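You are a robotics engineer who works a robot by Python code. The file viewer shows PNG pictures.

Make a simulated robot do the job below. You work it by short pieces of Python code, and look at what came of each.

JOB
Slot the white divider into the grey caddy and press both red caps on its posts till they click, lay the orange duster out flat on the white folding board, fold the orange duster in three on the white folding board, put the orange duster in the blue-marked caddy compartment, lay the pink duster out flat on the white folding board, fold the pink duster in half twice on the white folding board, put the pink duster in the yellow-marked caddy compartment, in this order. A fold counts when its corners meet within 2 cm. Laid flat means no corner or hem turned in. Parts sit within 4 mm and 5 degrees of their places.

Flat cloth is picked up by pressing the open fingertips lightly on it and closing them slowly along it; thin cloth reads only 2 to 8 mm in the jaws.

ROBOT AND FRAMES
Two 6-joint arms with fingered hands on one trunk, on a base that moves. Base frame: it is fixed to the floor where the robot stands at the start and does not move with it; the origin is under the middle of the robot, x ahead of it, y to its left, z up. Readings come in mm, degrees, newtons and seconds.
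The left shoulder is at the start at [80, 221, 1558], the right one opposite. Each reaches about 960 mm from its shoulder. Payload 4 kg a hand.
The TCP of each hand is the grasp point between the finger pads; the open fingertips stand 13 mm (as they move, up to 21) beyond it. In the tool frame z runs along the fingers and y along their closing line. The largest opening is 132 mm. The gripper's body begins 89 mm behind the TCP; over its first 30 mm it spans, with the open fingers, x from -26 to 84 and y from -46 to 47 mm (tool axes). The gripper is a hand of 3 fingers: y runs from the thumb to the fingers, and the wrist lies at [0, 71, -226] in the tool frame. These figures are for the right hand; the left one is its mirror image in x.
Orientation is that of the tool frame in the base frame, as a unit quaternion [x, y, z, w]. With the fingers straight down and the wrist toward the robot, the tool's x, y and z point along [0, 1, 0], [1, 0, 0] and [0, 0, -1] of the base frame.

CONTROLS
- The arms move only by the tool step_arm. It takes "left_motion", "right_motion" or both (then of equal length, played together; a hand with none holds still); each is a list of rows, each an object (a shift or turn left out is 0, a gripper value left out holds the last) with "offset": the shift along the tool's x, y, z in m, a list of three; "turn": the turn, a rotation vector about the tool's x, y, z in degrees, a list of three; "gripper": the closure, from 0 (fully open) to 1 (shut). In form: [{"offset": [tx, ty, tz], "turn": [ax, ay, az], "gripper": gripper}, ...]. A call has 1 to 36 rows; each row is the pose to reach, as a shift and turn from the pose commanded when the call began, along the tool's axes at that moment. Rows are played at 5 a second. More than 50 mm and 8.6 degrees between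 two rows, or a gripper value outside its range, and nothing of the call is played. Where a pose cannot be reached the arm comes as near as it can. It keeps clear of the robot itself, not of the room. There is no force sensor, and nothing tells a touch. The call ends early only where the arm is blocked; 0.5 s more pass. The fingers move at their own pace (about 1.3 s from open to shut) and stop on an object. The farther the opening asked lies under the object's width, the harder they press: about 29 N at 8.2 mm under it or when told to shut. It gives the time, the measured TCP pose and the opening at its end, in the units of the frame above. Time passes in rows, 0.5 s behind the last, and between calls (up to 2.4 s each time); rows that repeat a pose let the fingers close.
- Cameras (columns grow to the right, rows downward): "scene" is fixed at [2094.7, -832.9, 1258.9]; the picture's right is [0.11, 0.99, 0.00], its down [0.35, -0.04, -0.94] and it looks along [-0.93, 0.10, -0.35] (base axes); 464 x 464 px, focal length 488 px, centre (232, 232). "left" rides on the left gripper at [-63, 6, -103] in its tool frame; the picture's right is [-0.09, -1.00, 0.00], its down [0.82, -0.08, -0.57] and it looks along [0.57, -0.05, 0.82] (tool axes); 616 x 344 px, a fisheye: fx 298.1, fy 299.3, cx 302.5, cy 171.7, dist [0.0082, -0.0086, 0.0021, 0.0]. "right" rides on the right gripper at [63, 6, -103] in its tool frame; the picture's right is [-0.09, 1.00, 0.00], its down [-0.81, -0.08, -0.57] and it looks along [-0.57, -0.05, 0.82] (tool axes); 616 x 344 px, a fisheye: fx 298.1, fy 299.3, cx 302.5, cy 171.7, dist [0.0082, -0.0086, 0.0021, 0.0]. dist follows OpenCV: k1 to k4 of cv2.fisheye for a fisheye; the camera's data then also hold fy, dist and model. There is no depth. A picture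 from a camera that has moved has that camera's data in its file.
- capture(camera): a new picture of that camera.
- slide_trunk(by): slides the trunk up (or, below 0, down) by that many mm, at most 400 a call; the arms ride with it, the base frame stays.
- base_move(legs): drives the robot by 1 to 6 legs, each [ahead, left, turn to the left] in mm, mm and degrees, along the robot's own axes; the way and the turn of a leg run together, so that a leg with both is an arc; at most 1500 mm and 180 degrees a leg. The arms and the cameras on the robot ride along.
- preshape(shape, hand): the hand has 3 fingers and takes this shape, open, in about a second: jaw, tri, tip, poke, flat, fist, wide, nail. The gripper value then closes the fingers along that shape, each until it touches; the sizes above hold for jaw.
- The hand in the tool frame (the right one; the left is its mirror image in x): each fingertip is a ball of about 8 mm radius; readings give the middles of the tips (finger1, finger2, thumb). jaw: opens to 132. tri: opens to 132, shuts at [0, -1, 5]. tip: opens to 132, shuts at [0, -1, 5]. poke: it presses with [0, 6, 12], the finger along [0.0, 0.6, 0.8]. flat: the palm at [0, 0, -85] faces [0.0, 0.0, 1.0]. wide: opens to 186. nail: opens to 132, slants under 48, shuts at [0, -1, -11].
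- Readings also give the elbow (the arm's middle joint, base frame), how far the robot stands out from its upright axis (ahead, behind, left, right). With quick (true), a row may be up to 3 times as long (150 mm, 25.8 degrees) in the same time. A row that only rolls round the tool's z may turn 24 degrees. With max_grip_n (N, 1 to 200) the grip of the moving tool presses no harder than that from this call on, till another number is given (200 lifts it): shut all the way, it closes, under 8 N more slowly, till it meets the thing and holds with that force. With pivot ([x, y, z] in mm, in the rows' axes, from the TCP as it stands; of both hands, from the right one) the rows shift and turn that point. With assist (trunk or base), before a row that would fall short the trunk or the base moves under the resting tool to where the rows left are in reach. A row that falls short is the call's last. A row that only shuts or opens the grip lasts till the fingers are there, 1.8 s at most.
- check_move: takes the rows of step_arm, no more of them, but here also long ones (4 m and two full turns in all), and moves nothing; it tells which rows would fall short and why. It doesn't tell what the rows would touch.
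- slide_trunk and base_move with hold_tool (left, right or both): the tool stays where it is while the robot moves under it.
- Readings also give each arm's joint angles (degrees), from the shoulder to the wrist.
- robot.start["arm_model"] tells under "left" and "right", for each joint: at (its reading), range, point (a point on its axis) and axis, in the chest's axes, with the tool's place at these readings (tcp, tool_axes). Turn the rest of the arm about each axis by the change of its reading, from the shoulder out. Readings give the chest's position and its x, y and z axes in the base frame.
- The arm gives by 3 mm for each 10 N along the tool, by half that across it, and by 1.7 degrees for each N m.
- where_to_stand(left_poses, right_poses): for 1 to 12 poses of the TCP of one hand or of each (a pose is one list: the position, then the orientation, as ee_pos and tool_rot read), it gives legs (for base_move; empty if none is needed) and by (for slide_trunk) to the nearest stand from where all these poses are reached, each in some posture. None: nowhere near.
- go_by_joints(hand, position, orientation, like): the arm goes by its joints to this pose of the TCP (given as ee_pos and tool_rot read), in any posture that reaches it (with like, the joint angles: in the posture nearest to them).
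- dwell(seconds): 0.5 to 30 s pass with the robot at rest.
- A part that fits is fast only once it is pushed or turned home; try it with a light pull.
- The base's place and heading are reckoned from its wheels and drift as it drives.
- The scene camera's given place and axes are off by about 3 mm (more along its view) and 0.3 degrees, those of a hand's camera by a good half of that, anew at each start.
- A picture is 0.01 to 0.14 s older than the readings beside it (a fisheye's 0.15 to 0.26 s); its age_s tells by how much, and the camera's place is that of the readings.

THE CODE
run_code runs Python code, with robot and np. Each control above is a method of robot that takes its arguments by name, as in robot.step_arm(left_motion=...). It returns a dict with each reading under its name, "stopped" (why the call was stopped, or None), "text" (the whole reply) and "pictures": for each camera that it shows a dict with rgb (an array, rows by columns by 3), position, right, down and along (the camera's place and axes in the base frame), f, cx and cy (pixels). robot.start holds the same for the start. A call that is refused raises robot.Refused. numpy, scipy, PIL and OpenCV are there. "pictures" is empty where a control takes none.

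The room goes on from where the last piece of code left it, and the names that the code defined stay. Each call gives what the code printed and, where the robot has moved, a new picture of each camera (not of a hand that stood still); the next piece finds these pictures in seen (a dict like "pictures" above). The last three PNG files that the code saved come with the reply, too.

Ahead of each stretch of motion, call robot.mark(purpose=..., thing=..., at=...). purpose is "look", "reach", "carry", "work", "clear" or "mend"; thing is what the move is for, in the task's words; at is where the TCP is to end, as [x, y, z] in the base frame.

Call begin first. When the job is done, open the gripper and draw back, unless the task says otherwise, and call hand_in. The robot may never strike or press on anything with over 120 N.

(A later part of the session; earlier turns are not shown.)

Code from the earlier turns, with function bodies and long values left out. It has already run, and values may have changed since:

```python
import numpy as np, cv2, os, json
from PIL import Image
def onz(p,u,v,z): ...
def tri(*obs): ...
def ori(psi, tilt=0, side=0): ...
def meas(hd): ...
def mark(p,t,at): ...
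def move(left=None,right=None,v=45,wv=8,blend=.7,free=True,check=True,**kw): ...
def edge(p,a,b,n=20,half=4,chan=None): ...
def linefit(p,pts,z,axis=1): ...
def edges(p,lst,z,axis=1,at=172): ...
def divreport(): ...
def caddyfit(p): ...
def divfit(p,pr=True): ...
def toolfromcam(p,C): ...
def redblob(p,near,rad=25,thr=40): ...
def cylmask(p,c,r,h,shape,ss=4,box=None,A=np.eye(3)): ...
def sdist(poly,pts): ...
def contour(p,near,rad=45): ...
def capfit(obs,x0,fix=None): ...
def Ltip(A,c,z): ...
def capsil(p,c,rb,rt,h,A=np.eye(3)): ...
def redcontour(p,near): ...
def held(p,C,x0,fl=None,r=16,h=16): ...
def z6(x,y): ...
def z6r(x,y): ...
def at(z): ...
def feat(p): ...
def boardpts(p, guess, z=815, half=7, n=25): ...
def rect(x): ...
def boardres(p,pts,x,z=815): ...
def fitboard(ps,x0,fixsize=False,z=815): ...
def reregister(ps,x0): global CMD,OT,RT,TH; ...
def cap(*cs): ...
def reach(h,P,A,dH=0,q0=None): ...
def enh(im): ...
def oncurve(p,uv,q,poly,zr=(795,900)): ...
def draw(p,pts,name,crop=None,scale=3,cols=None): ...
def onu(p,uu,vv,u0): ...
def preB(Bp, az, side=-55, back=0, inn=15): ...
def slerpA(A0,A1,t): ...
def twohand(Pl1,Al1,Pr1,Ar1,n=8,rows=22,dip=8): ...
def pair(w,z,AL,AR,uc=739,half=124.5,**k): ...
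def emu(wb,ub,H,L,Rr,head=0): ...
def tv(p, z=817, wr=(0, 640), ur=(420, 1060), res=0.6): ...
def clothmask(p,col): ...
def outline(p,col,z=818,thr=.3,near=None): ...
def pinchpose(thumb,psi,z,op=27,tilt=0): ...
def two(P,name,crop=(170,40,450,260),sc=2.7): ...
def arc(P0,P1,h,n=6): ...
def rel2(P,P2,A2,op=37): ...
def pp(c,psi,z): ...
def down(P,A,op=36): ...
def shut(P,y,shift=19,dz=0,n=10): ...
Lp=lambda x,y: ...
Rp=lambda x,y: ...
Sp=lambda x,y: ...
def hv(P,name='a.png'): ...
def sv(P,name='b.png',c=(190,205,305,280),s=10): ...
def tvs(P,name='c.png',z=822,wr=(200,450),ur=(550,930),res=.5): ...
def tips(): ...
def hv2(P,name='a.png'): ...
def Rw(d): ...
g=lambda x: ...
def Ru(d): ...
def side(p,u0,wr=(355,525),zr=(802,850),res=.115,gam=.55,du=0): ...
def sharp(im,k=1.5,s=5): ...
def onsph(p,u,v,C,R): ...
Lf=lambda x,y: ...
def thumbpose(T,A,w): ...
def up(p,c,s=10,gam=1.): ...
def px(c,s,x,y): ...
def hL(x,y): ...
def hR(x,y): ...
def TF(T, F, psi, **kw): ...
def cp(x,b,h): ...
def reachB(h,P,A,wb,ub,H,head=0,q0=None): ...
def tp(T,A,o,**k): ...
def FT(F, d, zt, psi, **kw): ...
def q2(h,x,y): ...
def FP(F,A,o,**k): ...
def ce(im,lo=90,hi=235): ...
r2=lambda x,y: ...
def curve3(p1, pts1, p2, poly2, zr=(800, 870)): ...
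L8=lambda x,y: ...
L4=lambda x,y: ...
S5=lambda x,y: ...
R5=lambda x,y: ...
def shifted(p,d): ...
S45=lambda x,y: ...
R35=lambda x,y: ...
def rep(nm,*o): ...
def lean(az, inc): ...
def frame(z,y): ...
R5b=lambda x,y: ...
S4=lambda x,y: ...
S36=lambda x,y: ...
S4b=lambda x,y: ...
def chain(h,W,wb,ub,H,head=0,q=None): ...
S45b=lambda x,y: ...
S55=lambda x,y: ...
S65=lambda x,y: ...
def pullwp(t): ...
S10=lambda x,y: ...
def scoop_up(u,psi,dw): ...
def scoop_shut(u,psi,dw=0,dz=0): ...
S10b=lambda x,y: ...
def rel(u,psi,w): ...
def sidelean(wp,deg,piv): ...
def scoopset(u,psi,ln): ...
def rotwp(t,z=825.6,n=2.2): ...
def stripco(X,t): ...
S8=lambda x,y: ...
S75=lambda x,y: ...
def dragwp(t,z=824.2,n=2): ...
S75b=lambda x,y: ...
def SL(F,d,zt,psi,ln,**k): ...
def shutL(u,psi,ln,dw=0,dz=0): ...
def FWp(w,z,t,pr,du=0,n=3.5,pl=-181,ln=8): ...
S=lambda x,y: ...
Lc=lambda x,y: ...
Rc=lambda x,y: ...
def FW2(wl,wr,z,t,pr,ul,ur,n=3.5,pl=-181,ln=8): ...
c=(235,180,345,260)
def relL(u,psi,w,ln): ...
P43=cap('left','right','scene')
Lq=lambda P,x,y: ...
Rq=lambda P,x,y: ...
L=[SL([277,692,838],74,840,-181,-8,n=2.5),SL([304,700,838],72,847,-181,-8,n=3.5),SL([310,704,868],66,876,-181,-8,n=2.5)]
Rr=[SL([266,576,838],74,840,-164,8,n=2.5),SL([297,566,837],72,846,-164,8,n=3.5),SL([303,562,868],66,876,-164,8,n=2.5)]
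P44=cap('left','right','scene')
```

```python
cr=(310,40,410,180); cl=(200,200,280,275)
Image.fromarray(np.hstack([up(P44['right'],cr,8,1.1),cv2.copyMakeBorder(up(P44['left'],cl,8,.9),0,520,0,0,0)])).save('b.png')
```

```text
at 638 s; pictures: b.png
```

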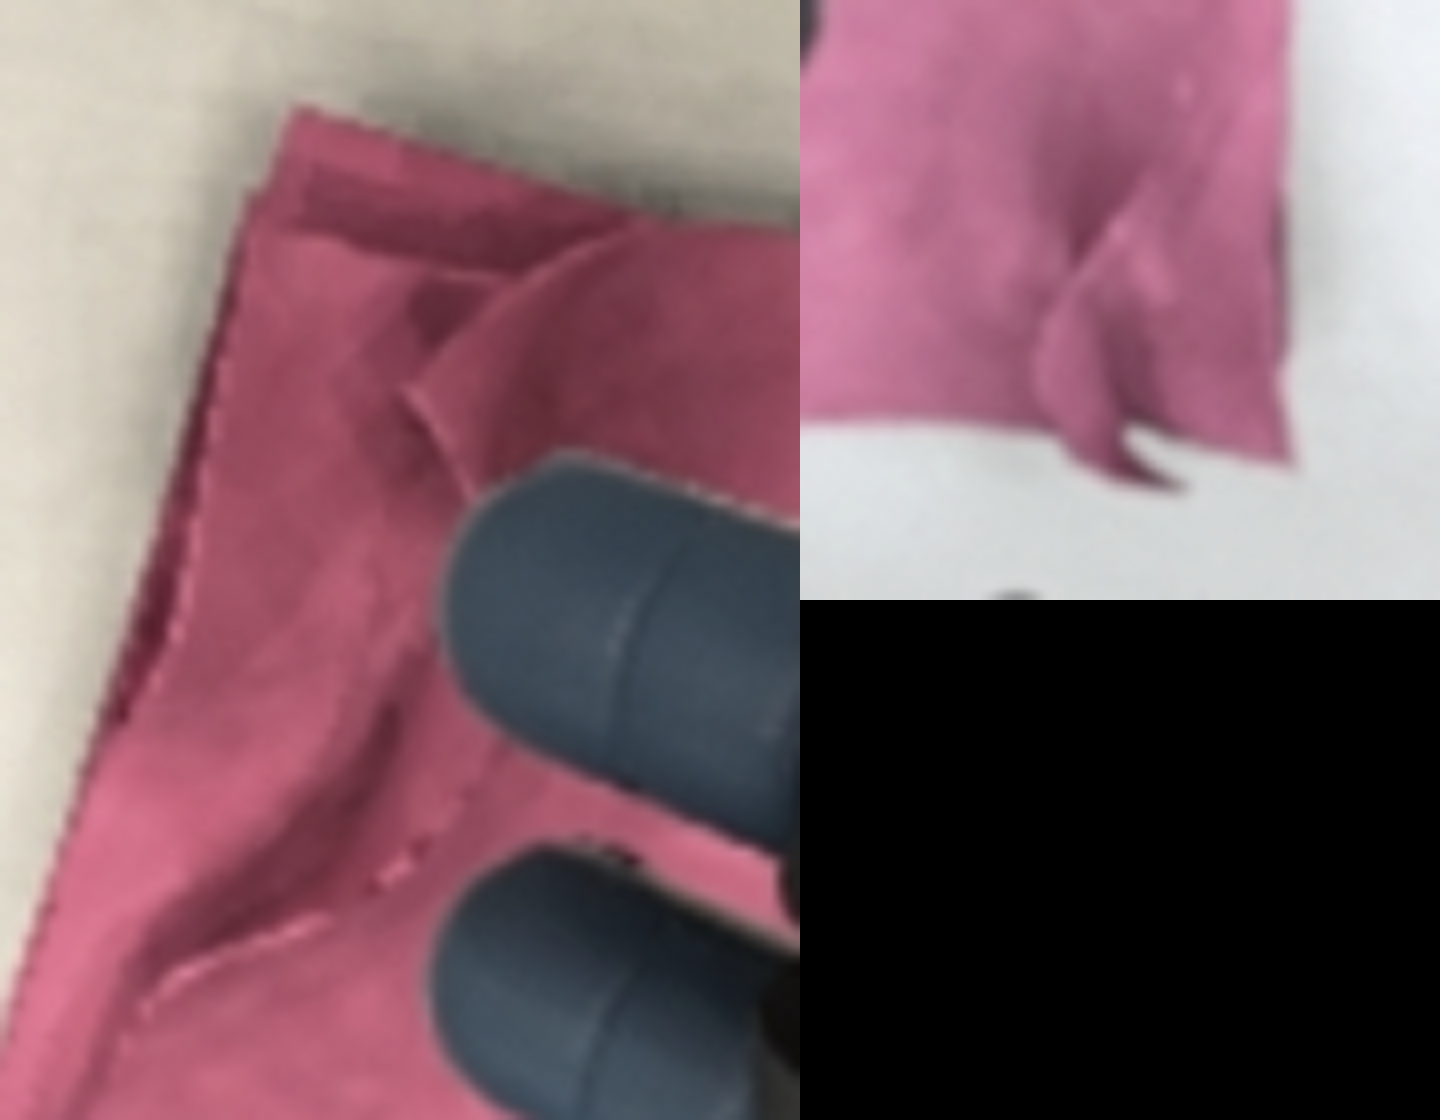

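```python
R_=lambda x,y:(P44['right'],*px(cr,8,x,y)); L_=lambda x,y:(P44['left'],*px(cl,8,x-800,y))
print('top corner',tri(R_(405,388),L_(1185,487)))
print('L2 corner',tri(R_(298,103),L_(1295,465)), 'L3',onz(*R_(268,228),826),onz(*R_(268,228),830),'L1',onz(*R_(250,192),818))
pts=[(1185,487),(1130,460),(1110,400),(1120,300),(1125,228),(1150,170),(1185,85),(1040,350),(1080,270)]
poly=[px(cr,8,*q) for q in [(405,388),(470,495),(500,620),(495,750),(460,810),(400,865),(325,915),(200,965),(145,1010),(110,1100)]]
for r in curve3(P44['left'],[px(cl,8,x-800,y) for x,y in pts],P44['right'],poly,zr=(815,860)): print(r)
for q in [(640,222),(520,275),(460,330)]: print(onz(*R_(*q),828).round(),onz(*R_(*q),838).round())
print('crease2 ends',onz(*Lq(P44,33,203),830).round(),onz(*Rq(P44,1132,970),830).round())
```

```text
top corner (array([311.8, 555.9, 836.2]), [0.5, 0.5])
L2 corner (array([322.7, 543.1, 826.3]), [0.4, 0.4]) L3 [322.1 552.  826. ] [322.5 550.3 830. ] L1 [323.3 553.1 818. ]
([313.2, 586.8, 854.0], np.float64(0.3))
([307.8, 585.1, 850.0], np.float64(0.1))
([304.0, 566.9, 832.0], np.float64(0.1))
([304.9, 568.8, 820.5], np.float64(0.4))
([308.2, 601.3, 834.5], np.float64(0.4))
([310.8, 606.9, 832.0], np.float64(0.2))
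([314.5, 615.5, 829.0], np.float64(0.3))
([298.2, 581.3, 835.0], np.float64(0.5))
([303.5, 595.2, 835.0], np.float64(0.1))
[300. 544. 828.] [302. 541. 838.]
[306. 550. 828.] [308. 546. 838.]
[309. 555. 828.] [310. 550. 838.]
crease2 ends [164. 716. 830.] [167. 547. 830.]
at 638 s; pictures: none, as the robot has not moved
```

```python
mark('work','pink duster',[330,568,838])
Rr=[SL([290,563,842],62,852,-166,3,n=2.5),SL([290,563,829.5],62,844,-166,3,n=2),SL([301,561,829.5],62,844,-166,3,n=3),dict(n=1),SL([301,561,842],62,854,-166,3,n=1.5),SL([280,563,868],62,878,-164,8,n=2.5)]
print(chain('right',[w for w in Rr if 'p' in w],-303,745,1444))
move(right=Rr,free=False); tips()
P45=cap('left','right','scene'); hv2(P45)
Image.fromarray(up(P45['scene'],c,11)).save('b.png')
tvs(P45,z=826,wr=(100,400),ur=(500,800),res=.5)
```

```text
[([-2, 9, 84, 16, -46, 163], 0.0), ([-1, 7, 84, 19, -40, 160], 0.0), ([-1, 9, 82, 19, -40, 159], 0.0), ([-1, 10, 83, 17, -44, 162], 0.0), ([1, 8, 90, 24, -51, 159], 0.0)]
  right at [309.3 569.3 879. ] err [ 0.6 -0.5  0.4] rot [ 0.  -0.2  0.3] w 45.8 H 1444.0 t 641.1
left [[311.2, 717.8, 866.8], [310.3, 693.6, 869.1], [376.4, 706.1, 875.8]]
right [[284.0, 550.5, 866.8], [277.6, 573.9, 869.6], [341.1, 578.9, 880.7]]
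at 641 s; pictures: scene, right, a.png, b.png, c.png
```

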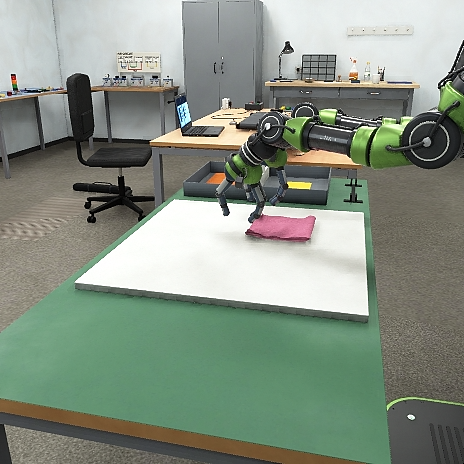

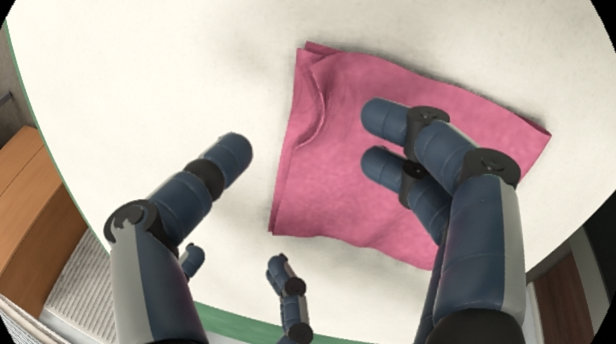

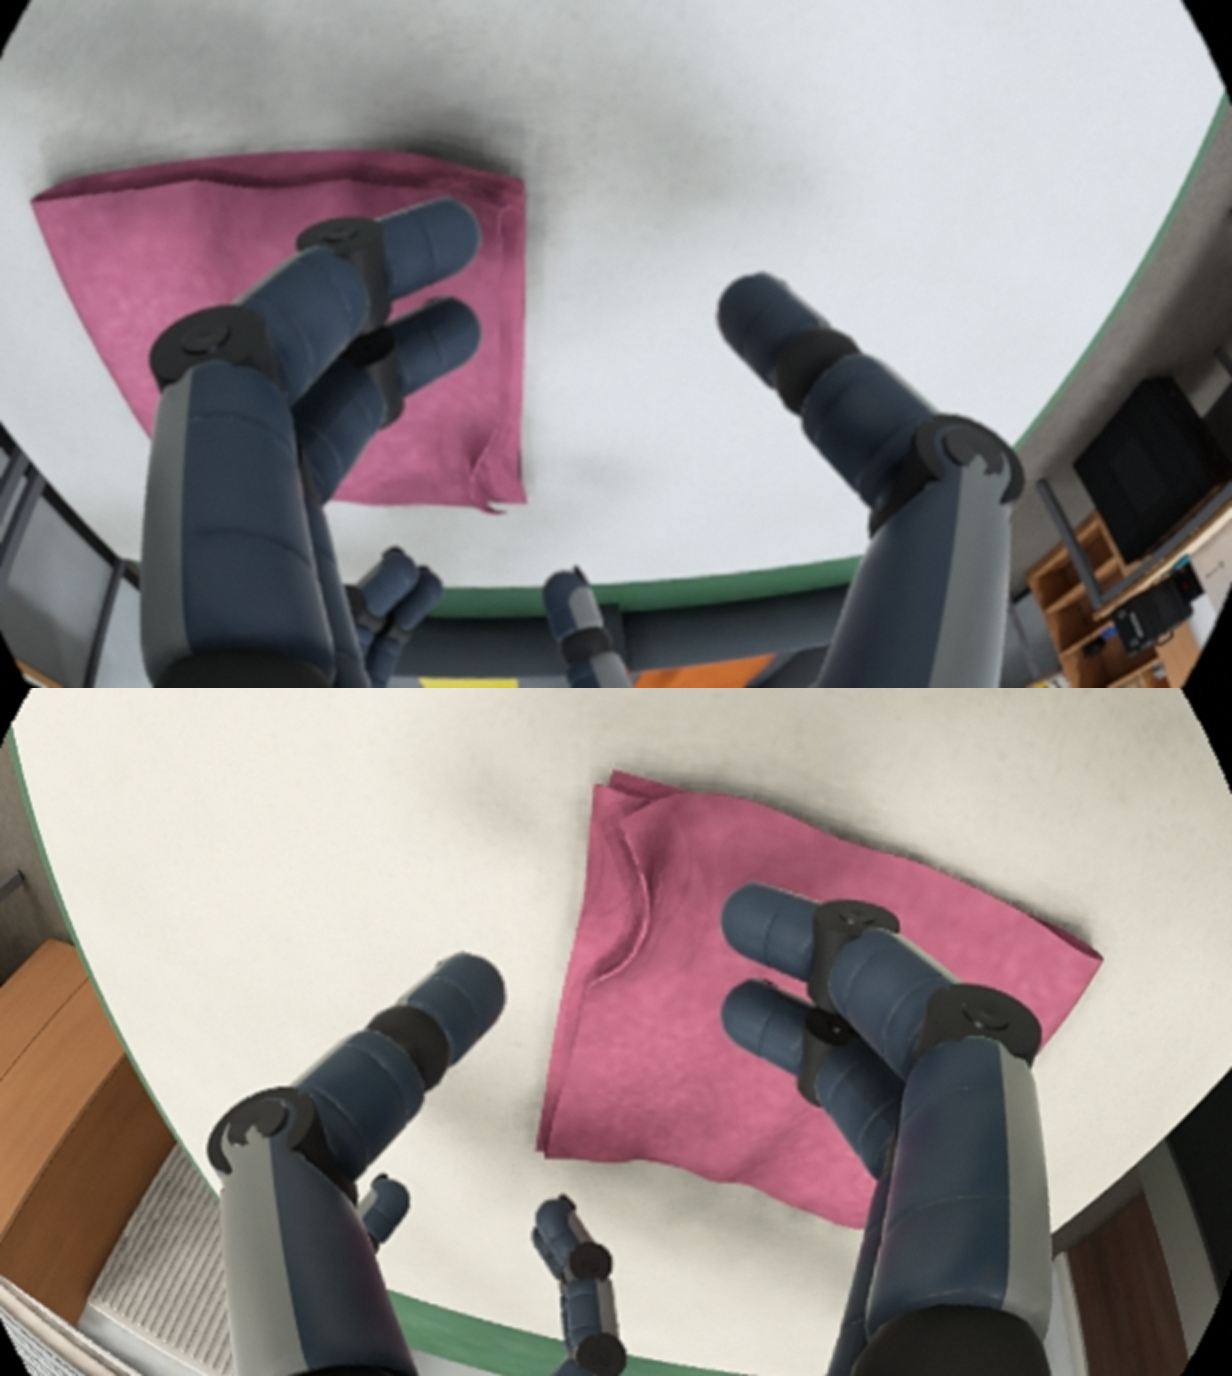

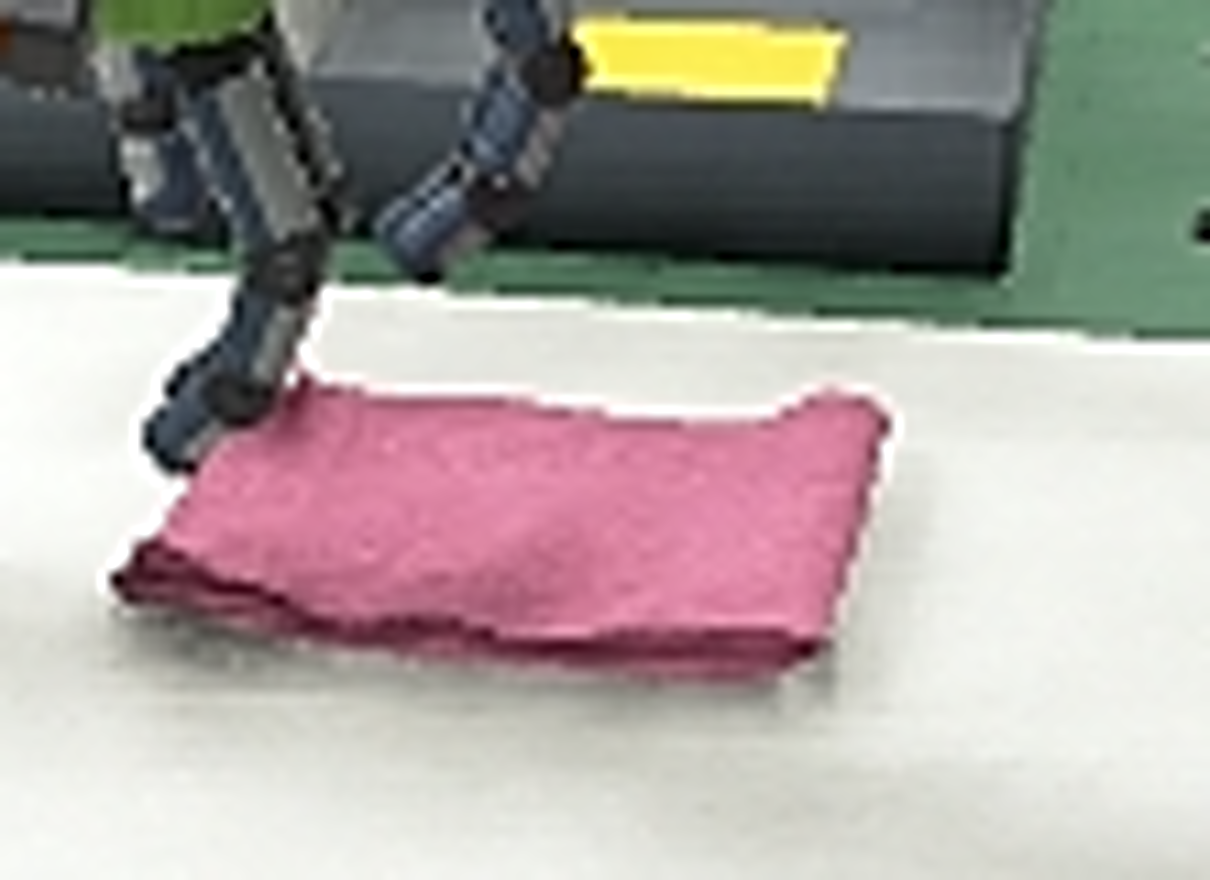

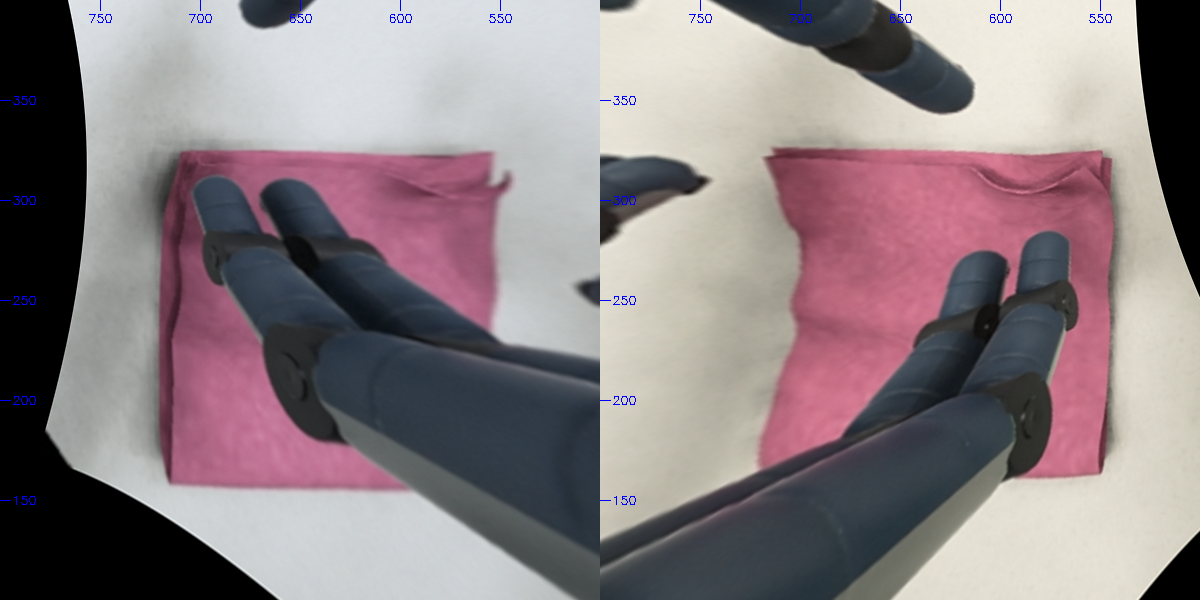

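```python
cr=(275,30,375,170); cl=(200,200,280,275)
Image.fromarray(np.hstack([up(P45['right'],cr,8,1.1),cv2.copyMakeBorder(up(P45['left'],cl,8,.9),0,520,0,0,0)])).save('b.png')
print('top',tri(Lq(P45,507,511),Rq(P45,620,826)))
print('L3',tri(Lq(P45,526,502),Rq(P45,594,785)))
print('L2',onz(*Rq(P45,615,771),820),onz(*Rq(P45,615,771),824))
```

```text
top (array([316. , 556.6, 831.6]), [0.1, 0.1])
L3 (array([324.8, 550.6, 823.5]), [0.5, 0.5])
L2 [321.  546.8 820. ] [320.6 545.3 824. ]
at 641 s; pictures: b.png
```

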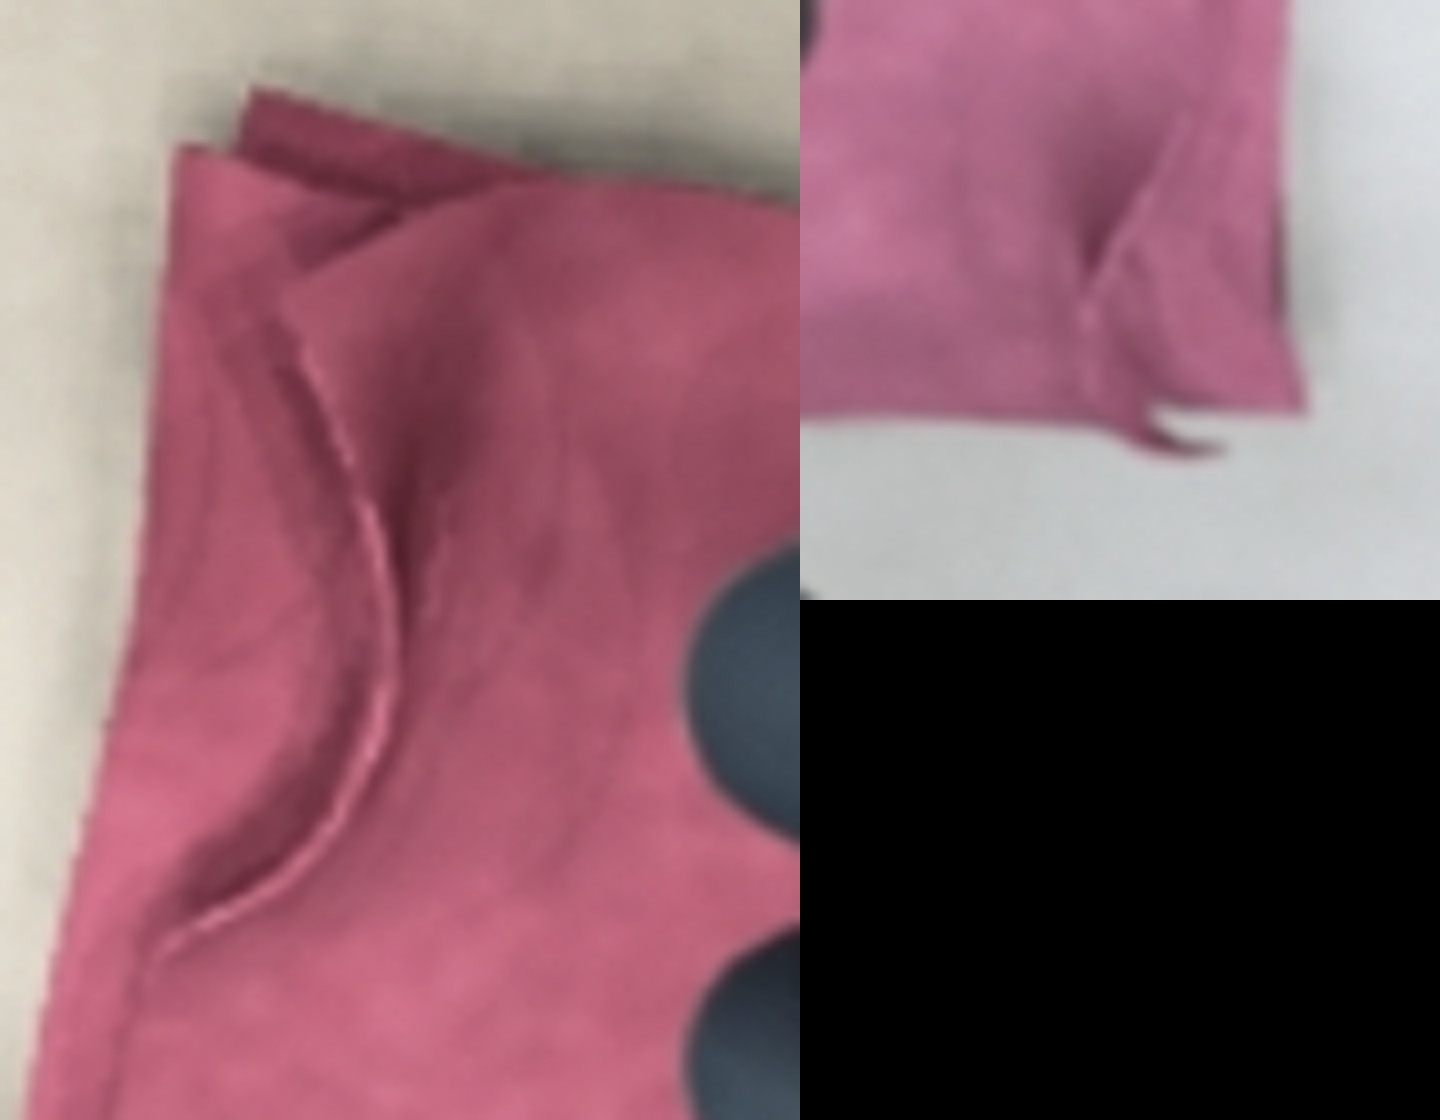

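```python
mark('work','pink duster',[345,590,840])
Rr=[SL([289,584,842],62,852,-166,2,n=2.5),SL([292,584,832],62,845,-166,2,n=1.5),SL([319,582,832],62,845,-166,2,n=4),SL([321,582,845],62,856,-166,3,n=1.5),SL([285,570,868],62,878,-164,8,n=2.5)]
print(chain('right',[w for w in Rr if 'p' in w],-303,745,1444))
move(right=Rr,free=False); tips()
P46=cap('left','right','scene'); hv2(P46)
Image.fromarray(np.hstack([up(P46['right'],cr,8,1.1),cv2.copyMakeBorder(up(P46['left'],cl,8,.9),0,520,0,0,0)])).save('b.png')
tvs(P46,z=826,wr=(100,400),ur=(500,800),res=.5)
```

```text
[([-5, 9, 84, 11, -46, 167], 0.0), ([-5, 8, 83, 13, -41, 166], 0.0), ([-4, 13, 78, 14, -40, 165], 0.0), ([-4, 14, 78, 14, -44, 165], 0.0), ([0, 8, 89, 23, -51, 160], 0.0)]
  right at [312.9 576.4 877.9] err [-0.8 -0.5 -0.7] rot [-0.1 -0.2  0.2] w 45.8 H 1444.0 t 644.3
left [[311.1, 717.8, 866.9], [310.2, 693.5, 869.2], [376.4, 706.0, 875.9]]
right [[287.6, 557.6, 865.8], [281.2, 581.0, 868.5], [344.8, 585.9, 879.5]]
at 644 s; pictures: scene, right, a.png, b.png, c.png
```

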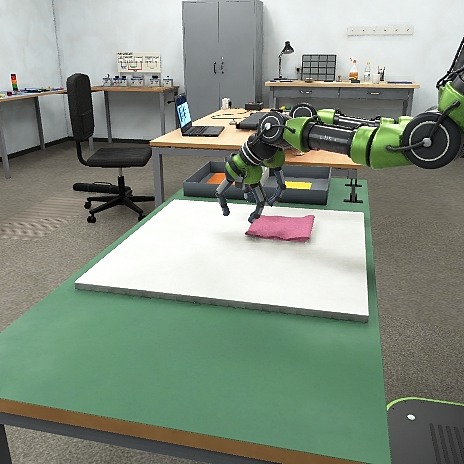

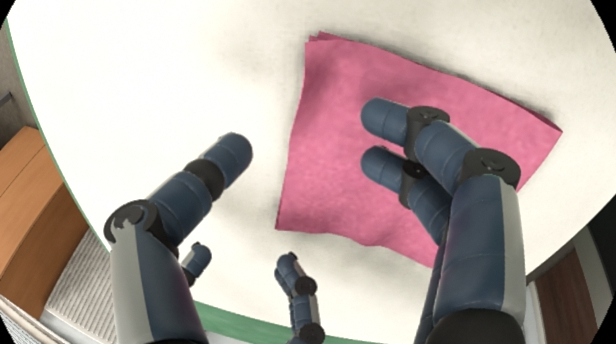

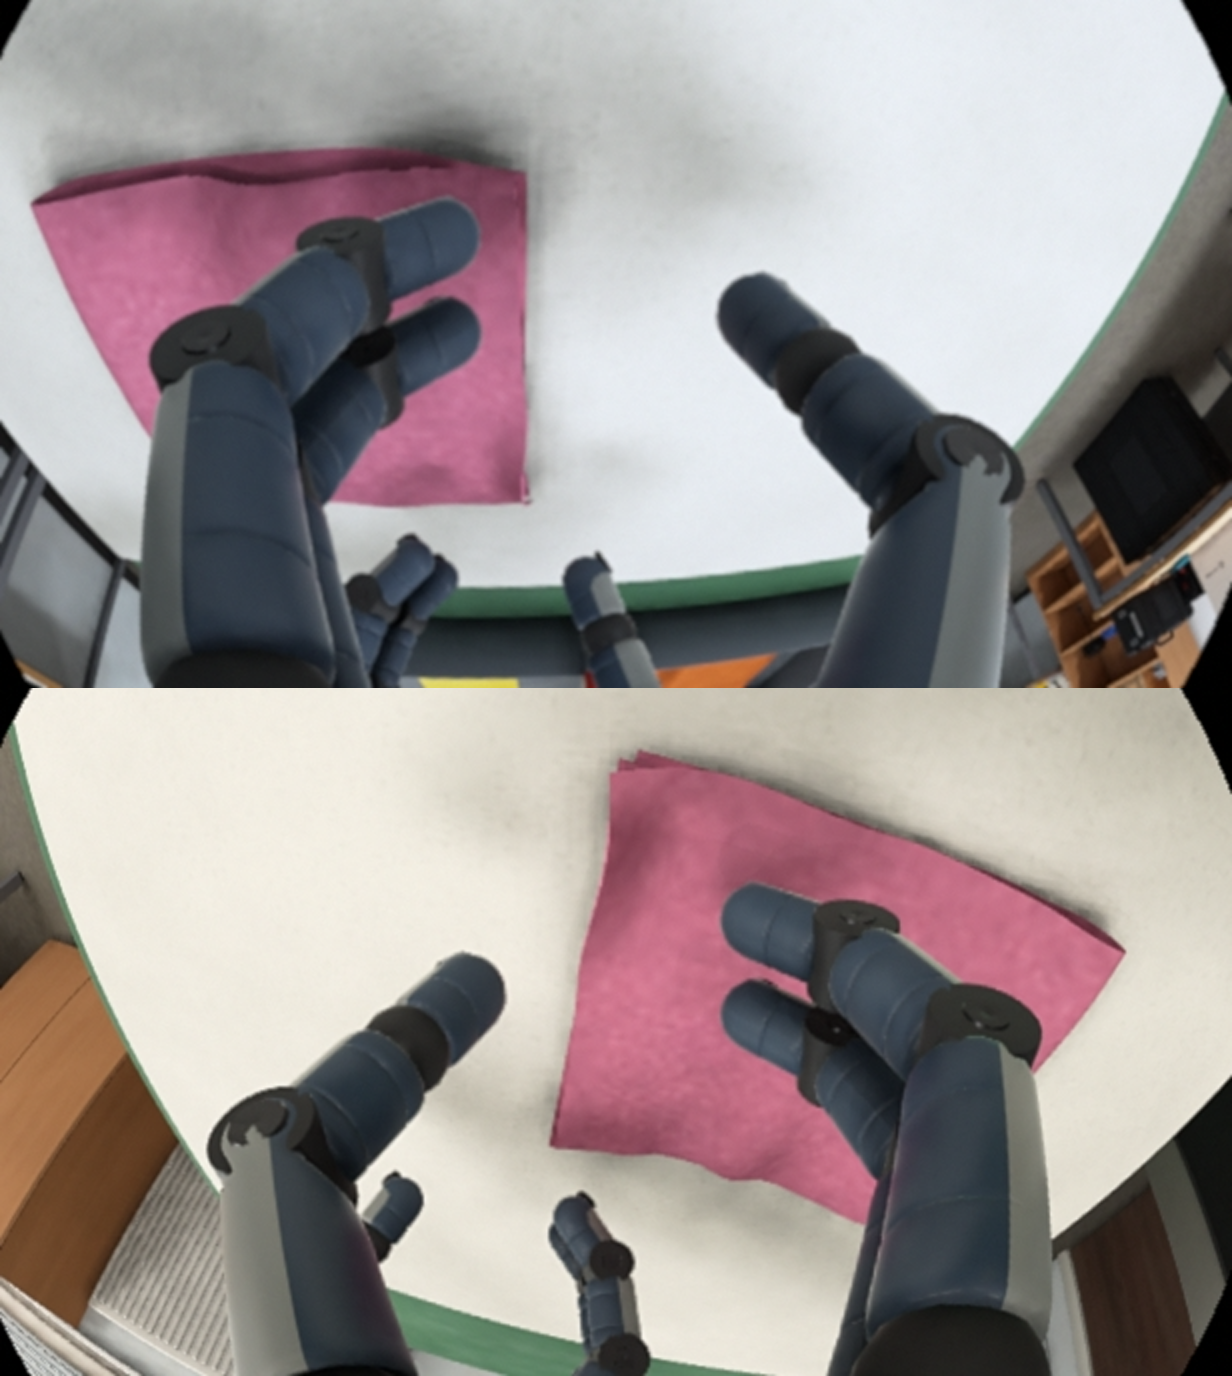

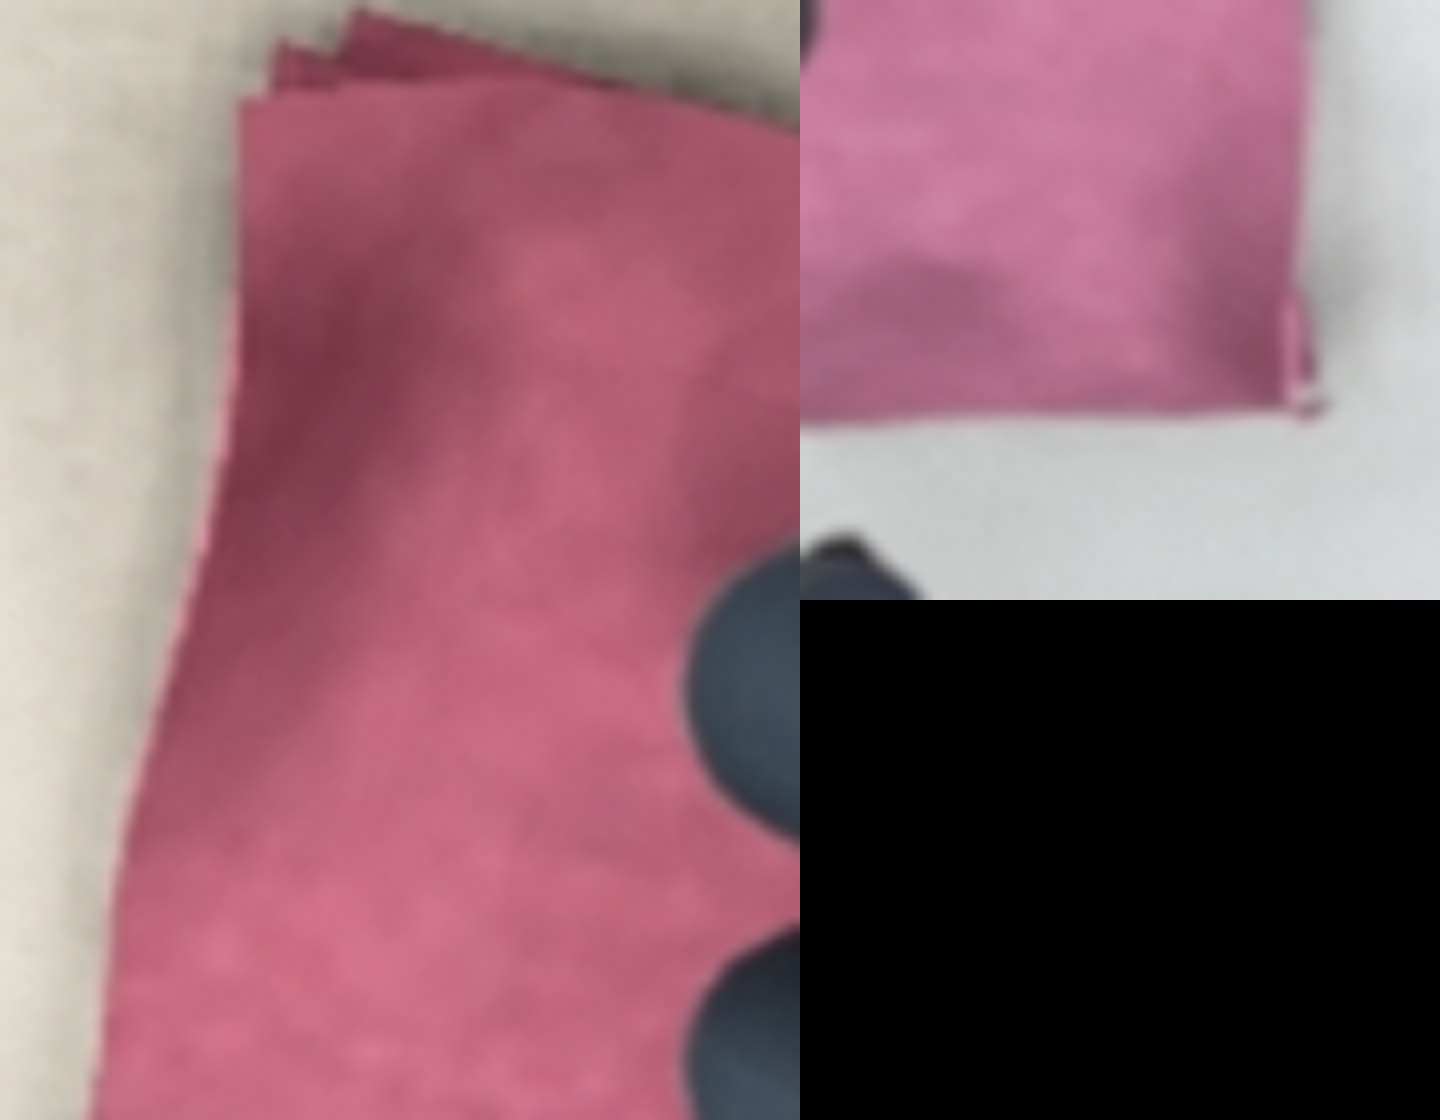

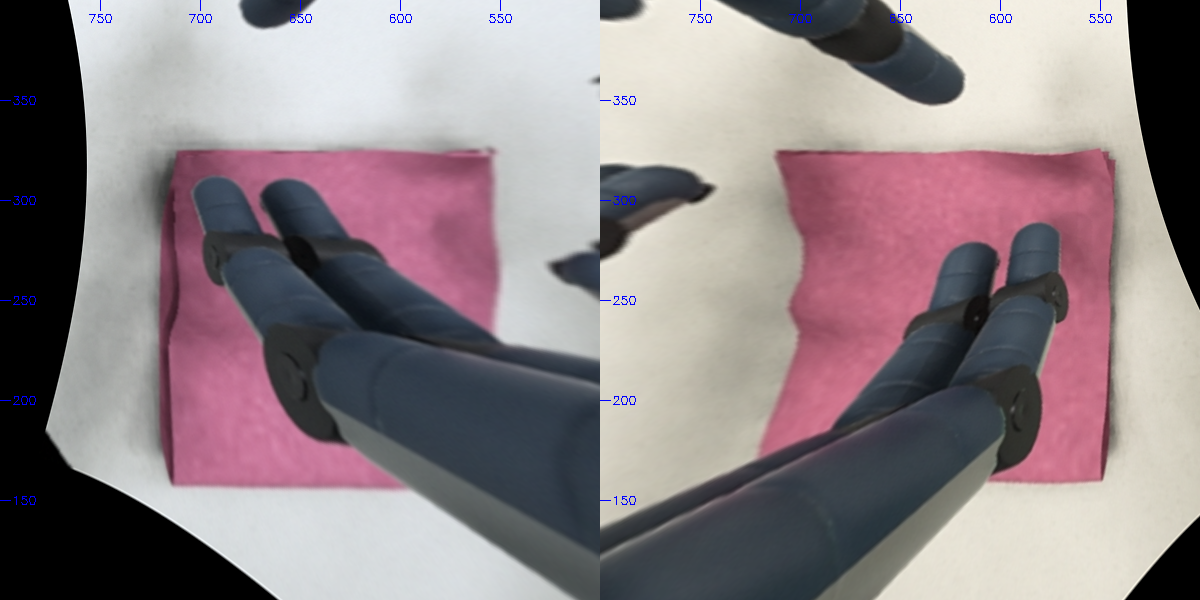

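```python
AL=Ru(-8)@ori(-181,16); AR=Ru(8)@ori(-161,16)
mark('reach','pink duster',[180,690,845])
L=[tp([300,698,868],slerpA(meas('left')[1],AL,.5),56,n=4),tp([222,691,850],AL,60,n=4),tp([215,690,842],AL,60,n=1.5)]
Rr=[tp([282,582,868],slerpA(meas('right')[1],AR,.5),56,n=4),tp([222,576,850],AR,60,n=4),tp([215,575,842],AR,60,n=1.5)]
chk=[tp([215,575,826],AR,60),tp([130,575,826],AR,60),tp([45,575,826],AR,60)]
print(chain('right',Rr+chk,-303,745,1444))
print(chain('left',L+[tp([215,690,826],AL,60),tp([130,690,826],AL,60),tp([45,690,826],AL,60)],-303,745,1444))
move(L,Rr); tips()
P47=cap('left','right','scene'); hv2(P47)
```

```text
[([0, 5, 95, 18, -65, 163], 0.0), ([-1, 3, 97, 15, -77, 163], 0.0), ([-1, 2, 97, 15, -76, 163], 0.0), ([-1, 2, 94, 15, -74, 162], 0.0), ([-1, -11, 108, 15, -74, 162], 0.0), ([-1, -24, 118, 15, -71, 162], 0.0)]
[([-28, 17, 80, -11, -63, -149], 0.0), ([-30, 13, 85, -5, -73, -148], 0.0), ([-31, 12, 85, -6, -72, -148], 0.0), ([-31, 12, 82, -6, -70, -148], 0.0), ([-37, 1, 96, -8, -73, -141], 0.0), ([-47, -8, 106, -12, -75, -132], 0.0)]
  left at [179.4 692.  855.7] err [ 1.  -0.7 -1. ] rot [-0.1  0.2  0.1] w 58.9 H 1443.9 t 647.0
  right at [181.1 562.1 856.6] err [0.7 0.9 1.4] rot [-0.1  0.1  0.1] w 58.8 H 1443.9 t 647.0
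left [[141.9, 705.4, 860.1], [142.5, 681.3, 862.7], [215.2, 689.9, 841.7]]
right [[150.3, 537.8, 858.6], [142.3, 560.8, 862.2], [214.6, 576.0, 843.9]]
at 647 s; pictures: scene, right, left, a.png
```

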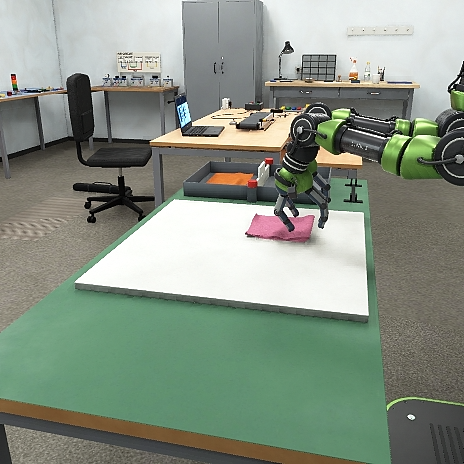

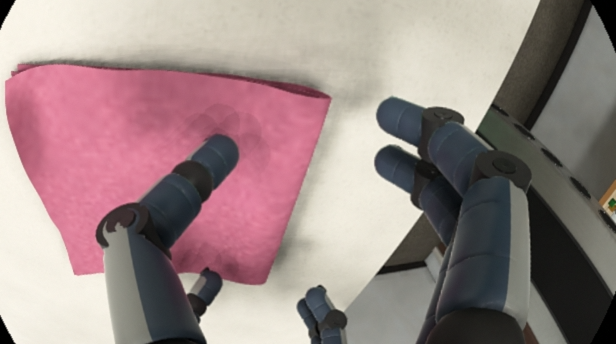

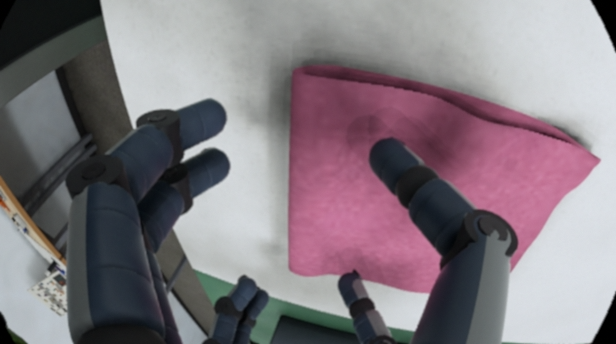

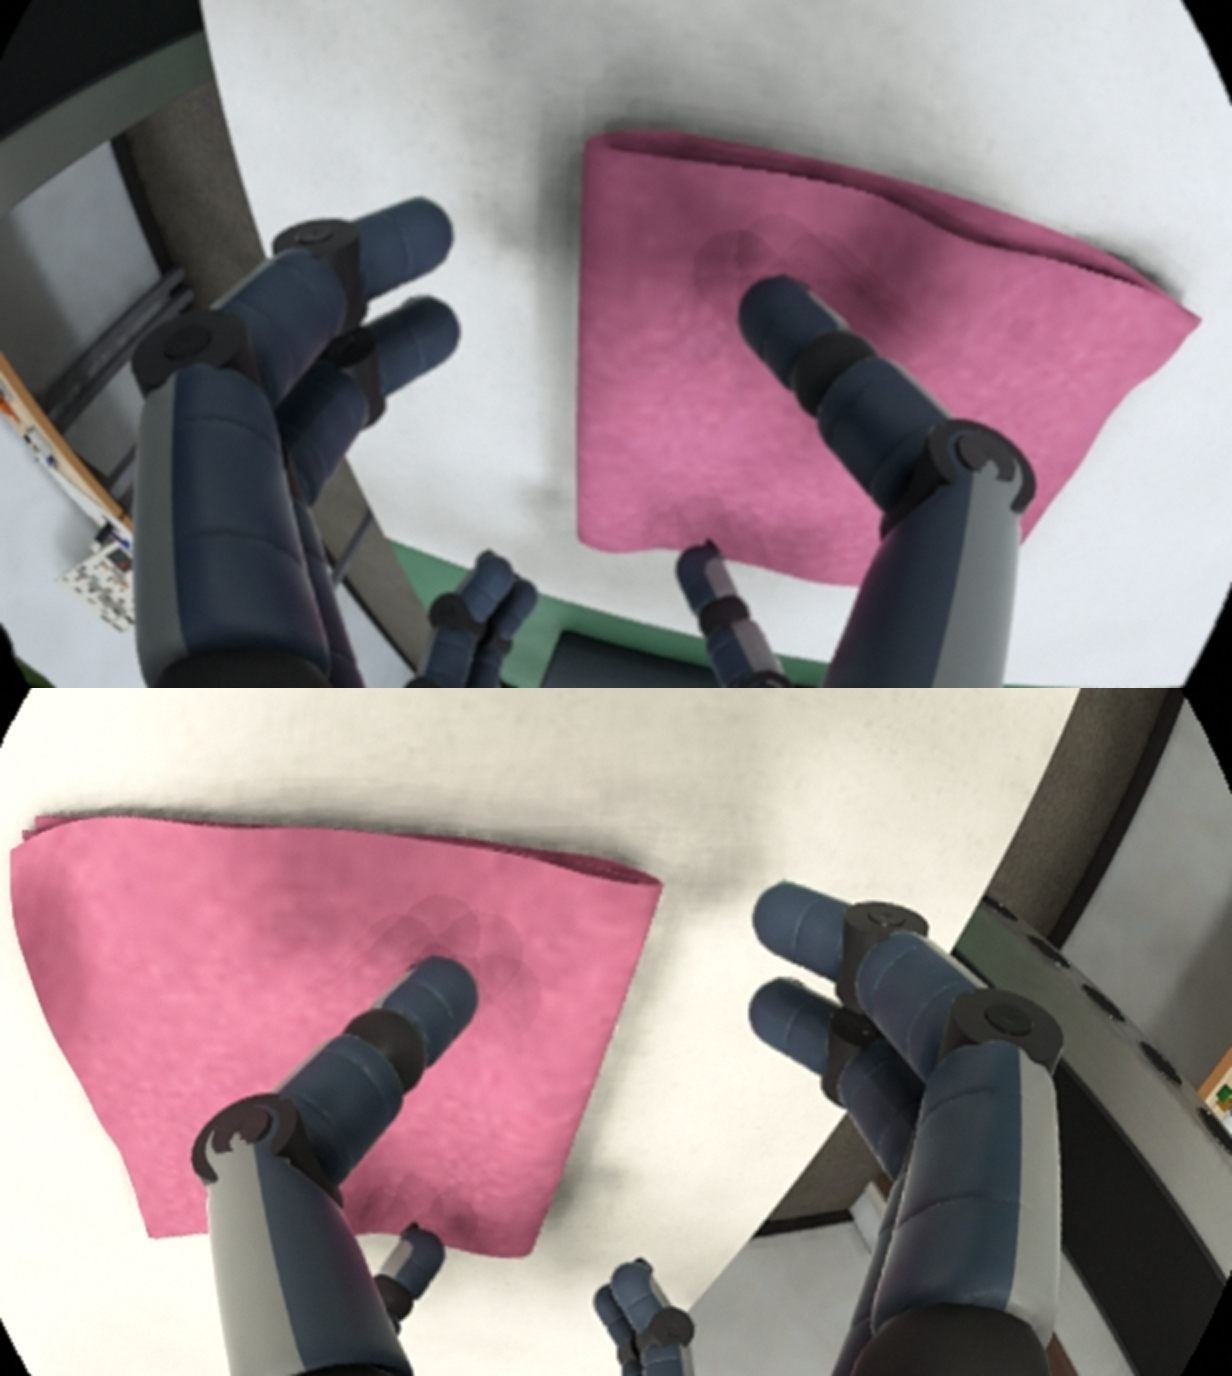

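```python
mark('work','pink duster',[12,690,840])
L=[tp([215,690,825.5],AL,60,n=2.5),dict(n=1),tp([165,690,825.5],AL,60,n=5)]
Rr=[tp([215,575,824],AR,60,n=2.5),dict(n=1),tp([165,575,824],AR,60,n=5)]
move(L,Rr,free=False); tips()
P48=cap('left','right','scene'); hv2(P48); tvs(P48,z=826,wr=(50,350),ur=(500,800),res=.5)
```

```text
left at [129.1 692.2 841.6] err [ 0.7 -0.5  1.4] rot [-0.3 -0.4  0.1] w 59.4 H 1443.0 t 649.6
  right at [133.  562.9 840.8] err [2.6 1.8 3.6] rot [ 0.1 -0.6 -0.1] w 59.5 H 1443.0 t 649.6
left [[91.5, 705.5, 845.6], [92.1, 681.5, 848.2], [165.2, 689.5, 827.1]]
right [[102.1, 538.7, 842.4], [94.1, 561.7, 846.0], [167.4, 576.4, 828.3]]
at 650 s; pictures: scene, right, left, a.png, c.png
```

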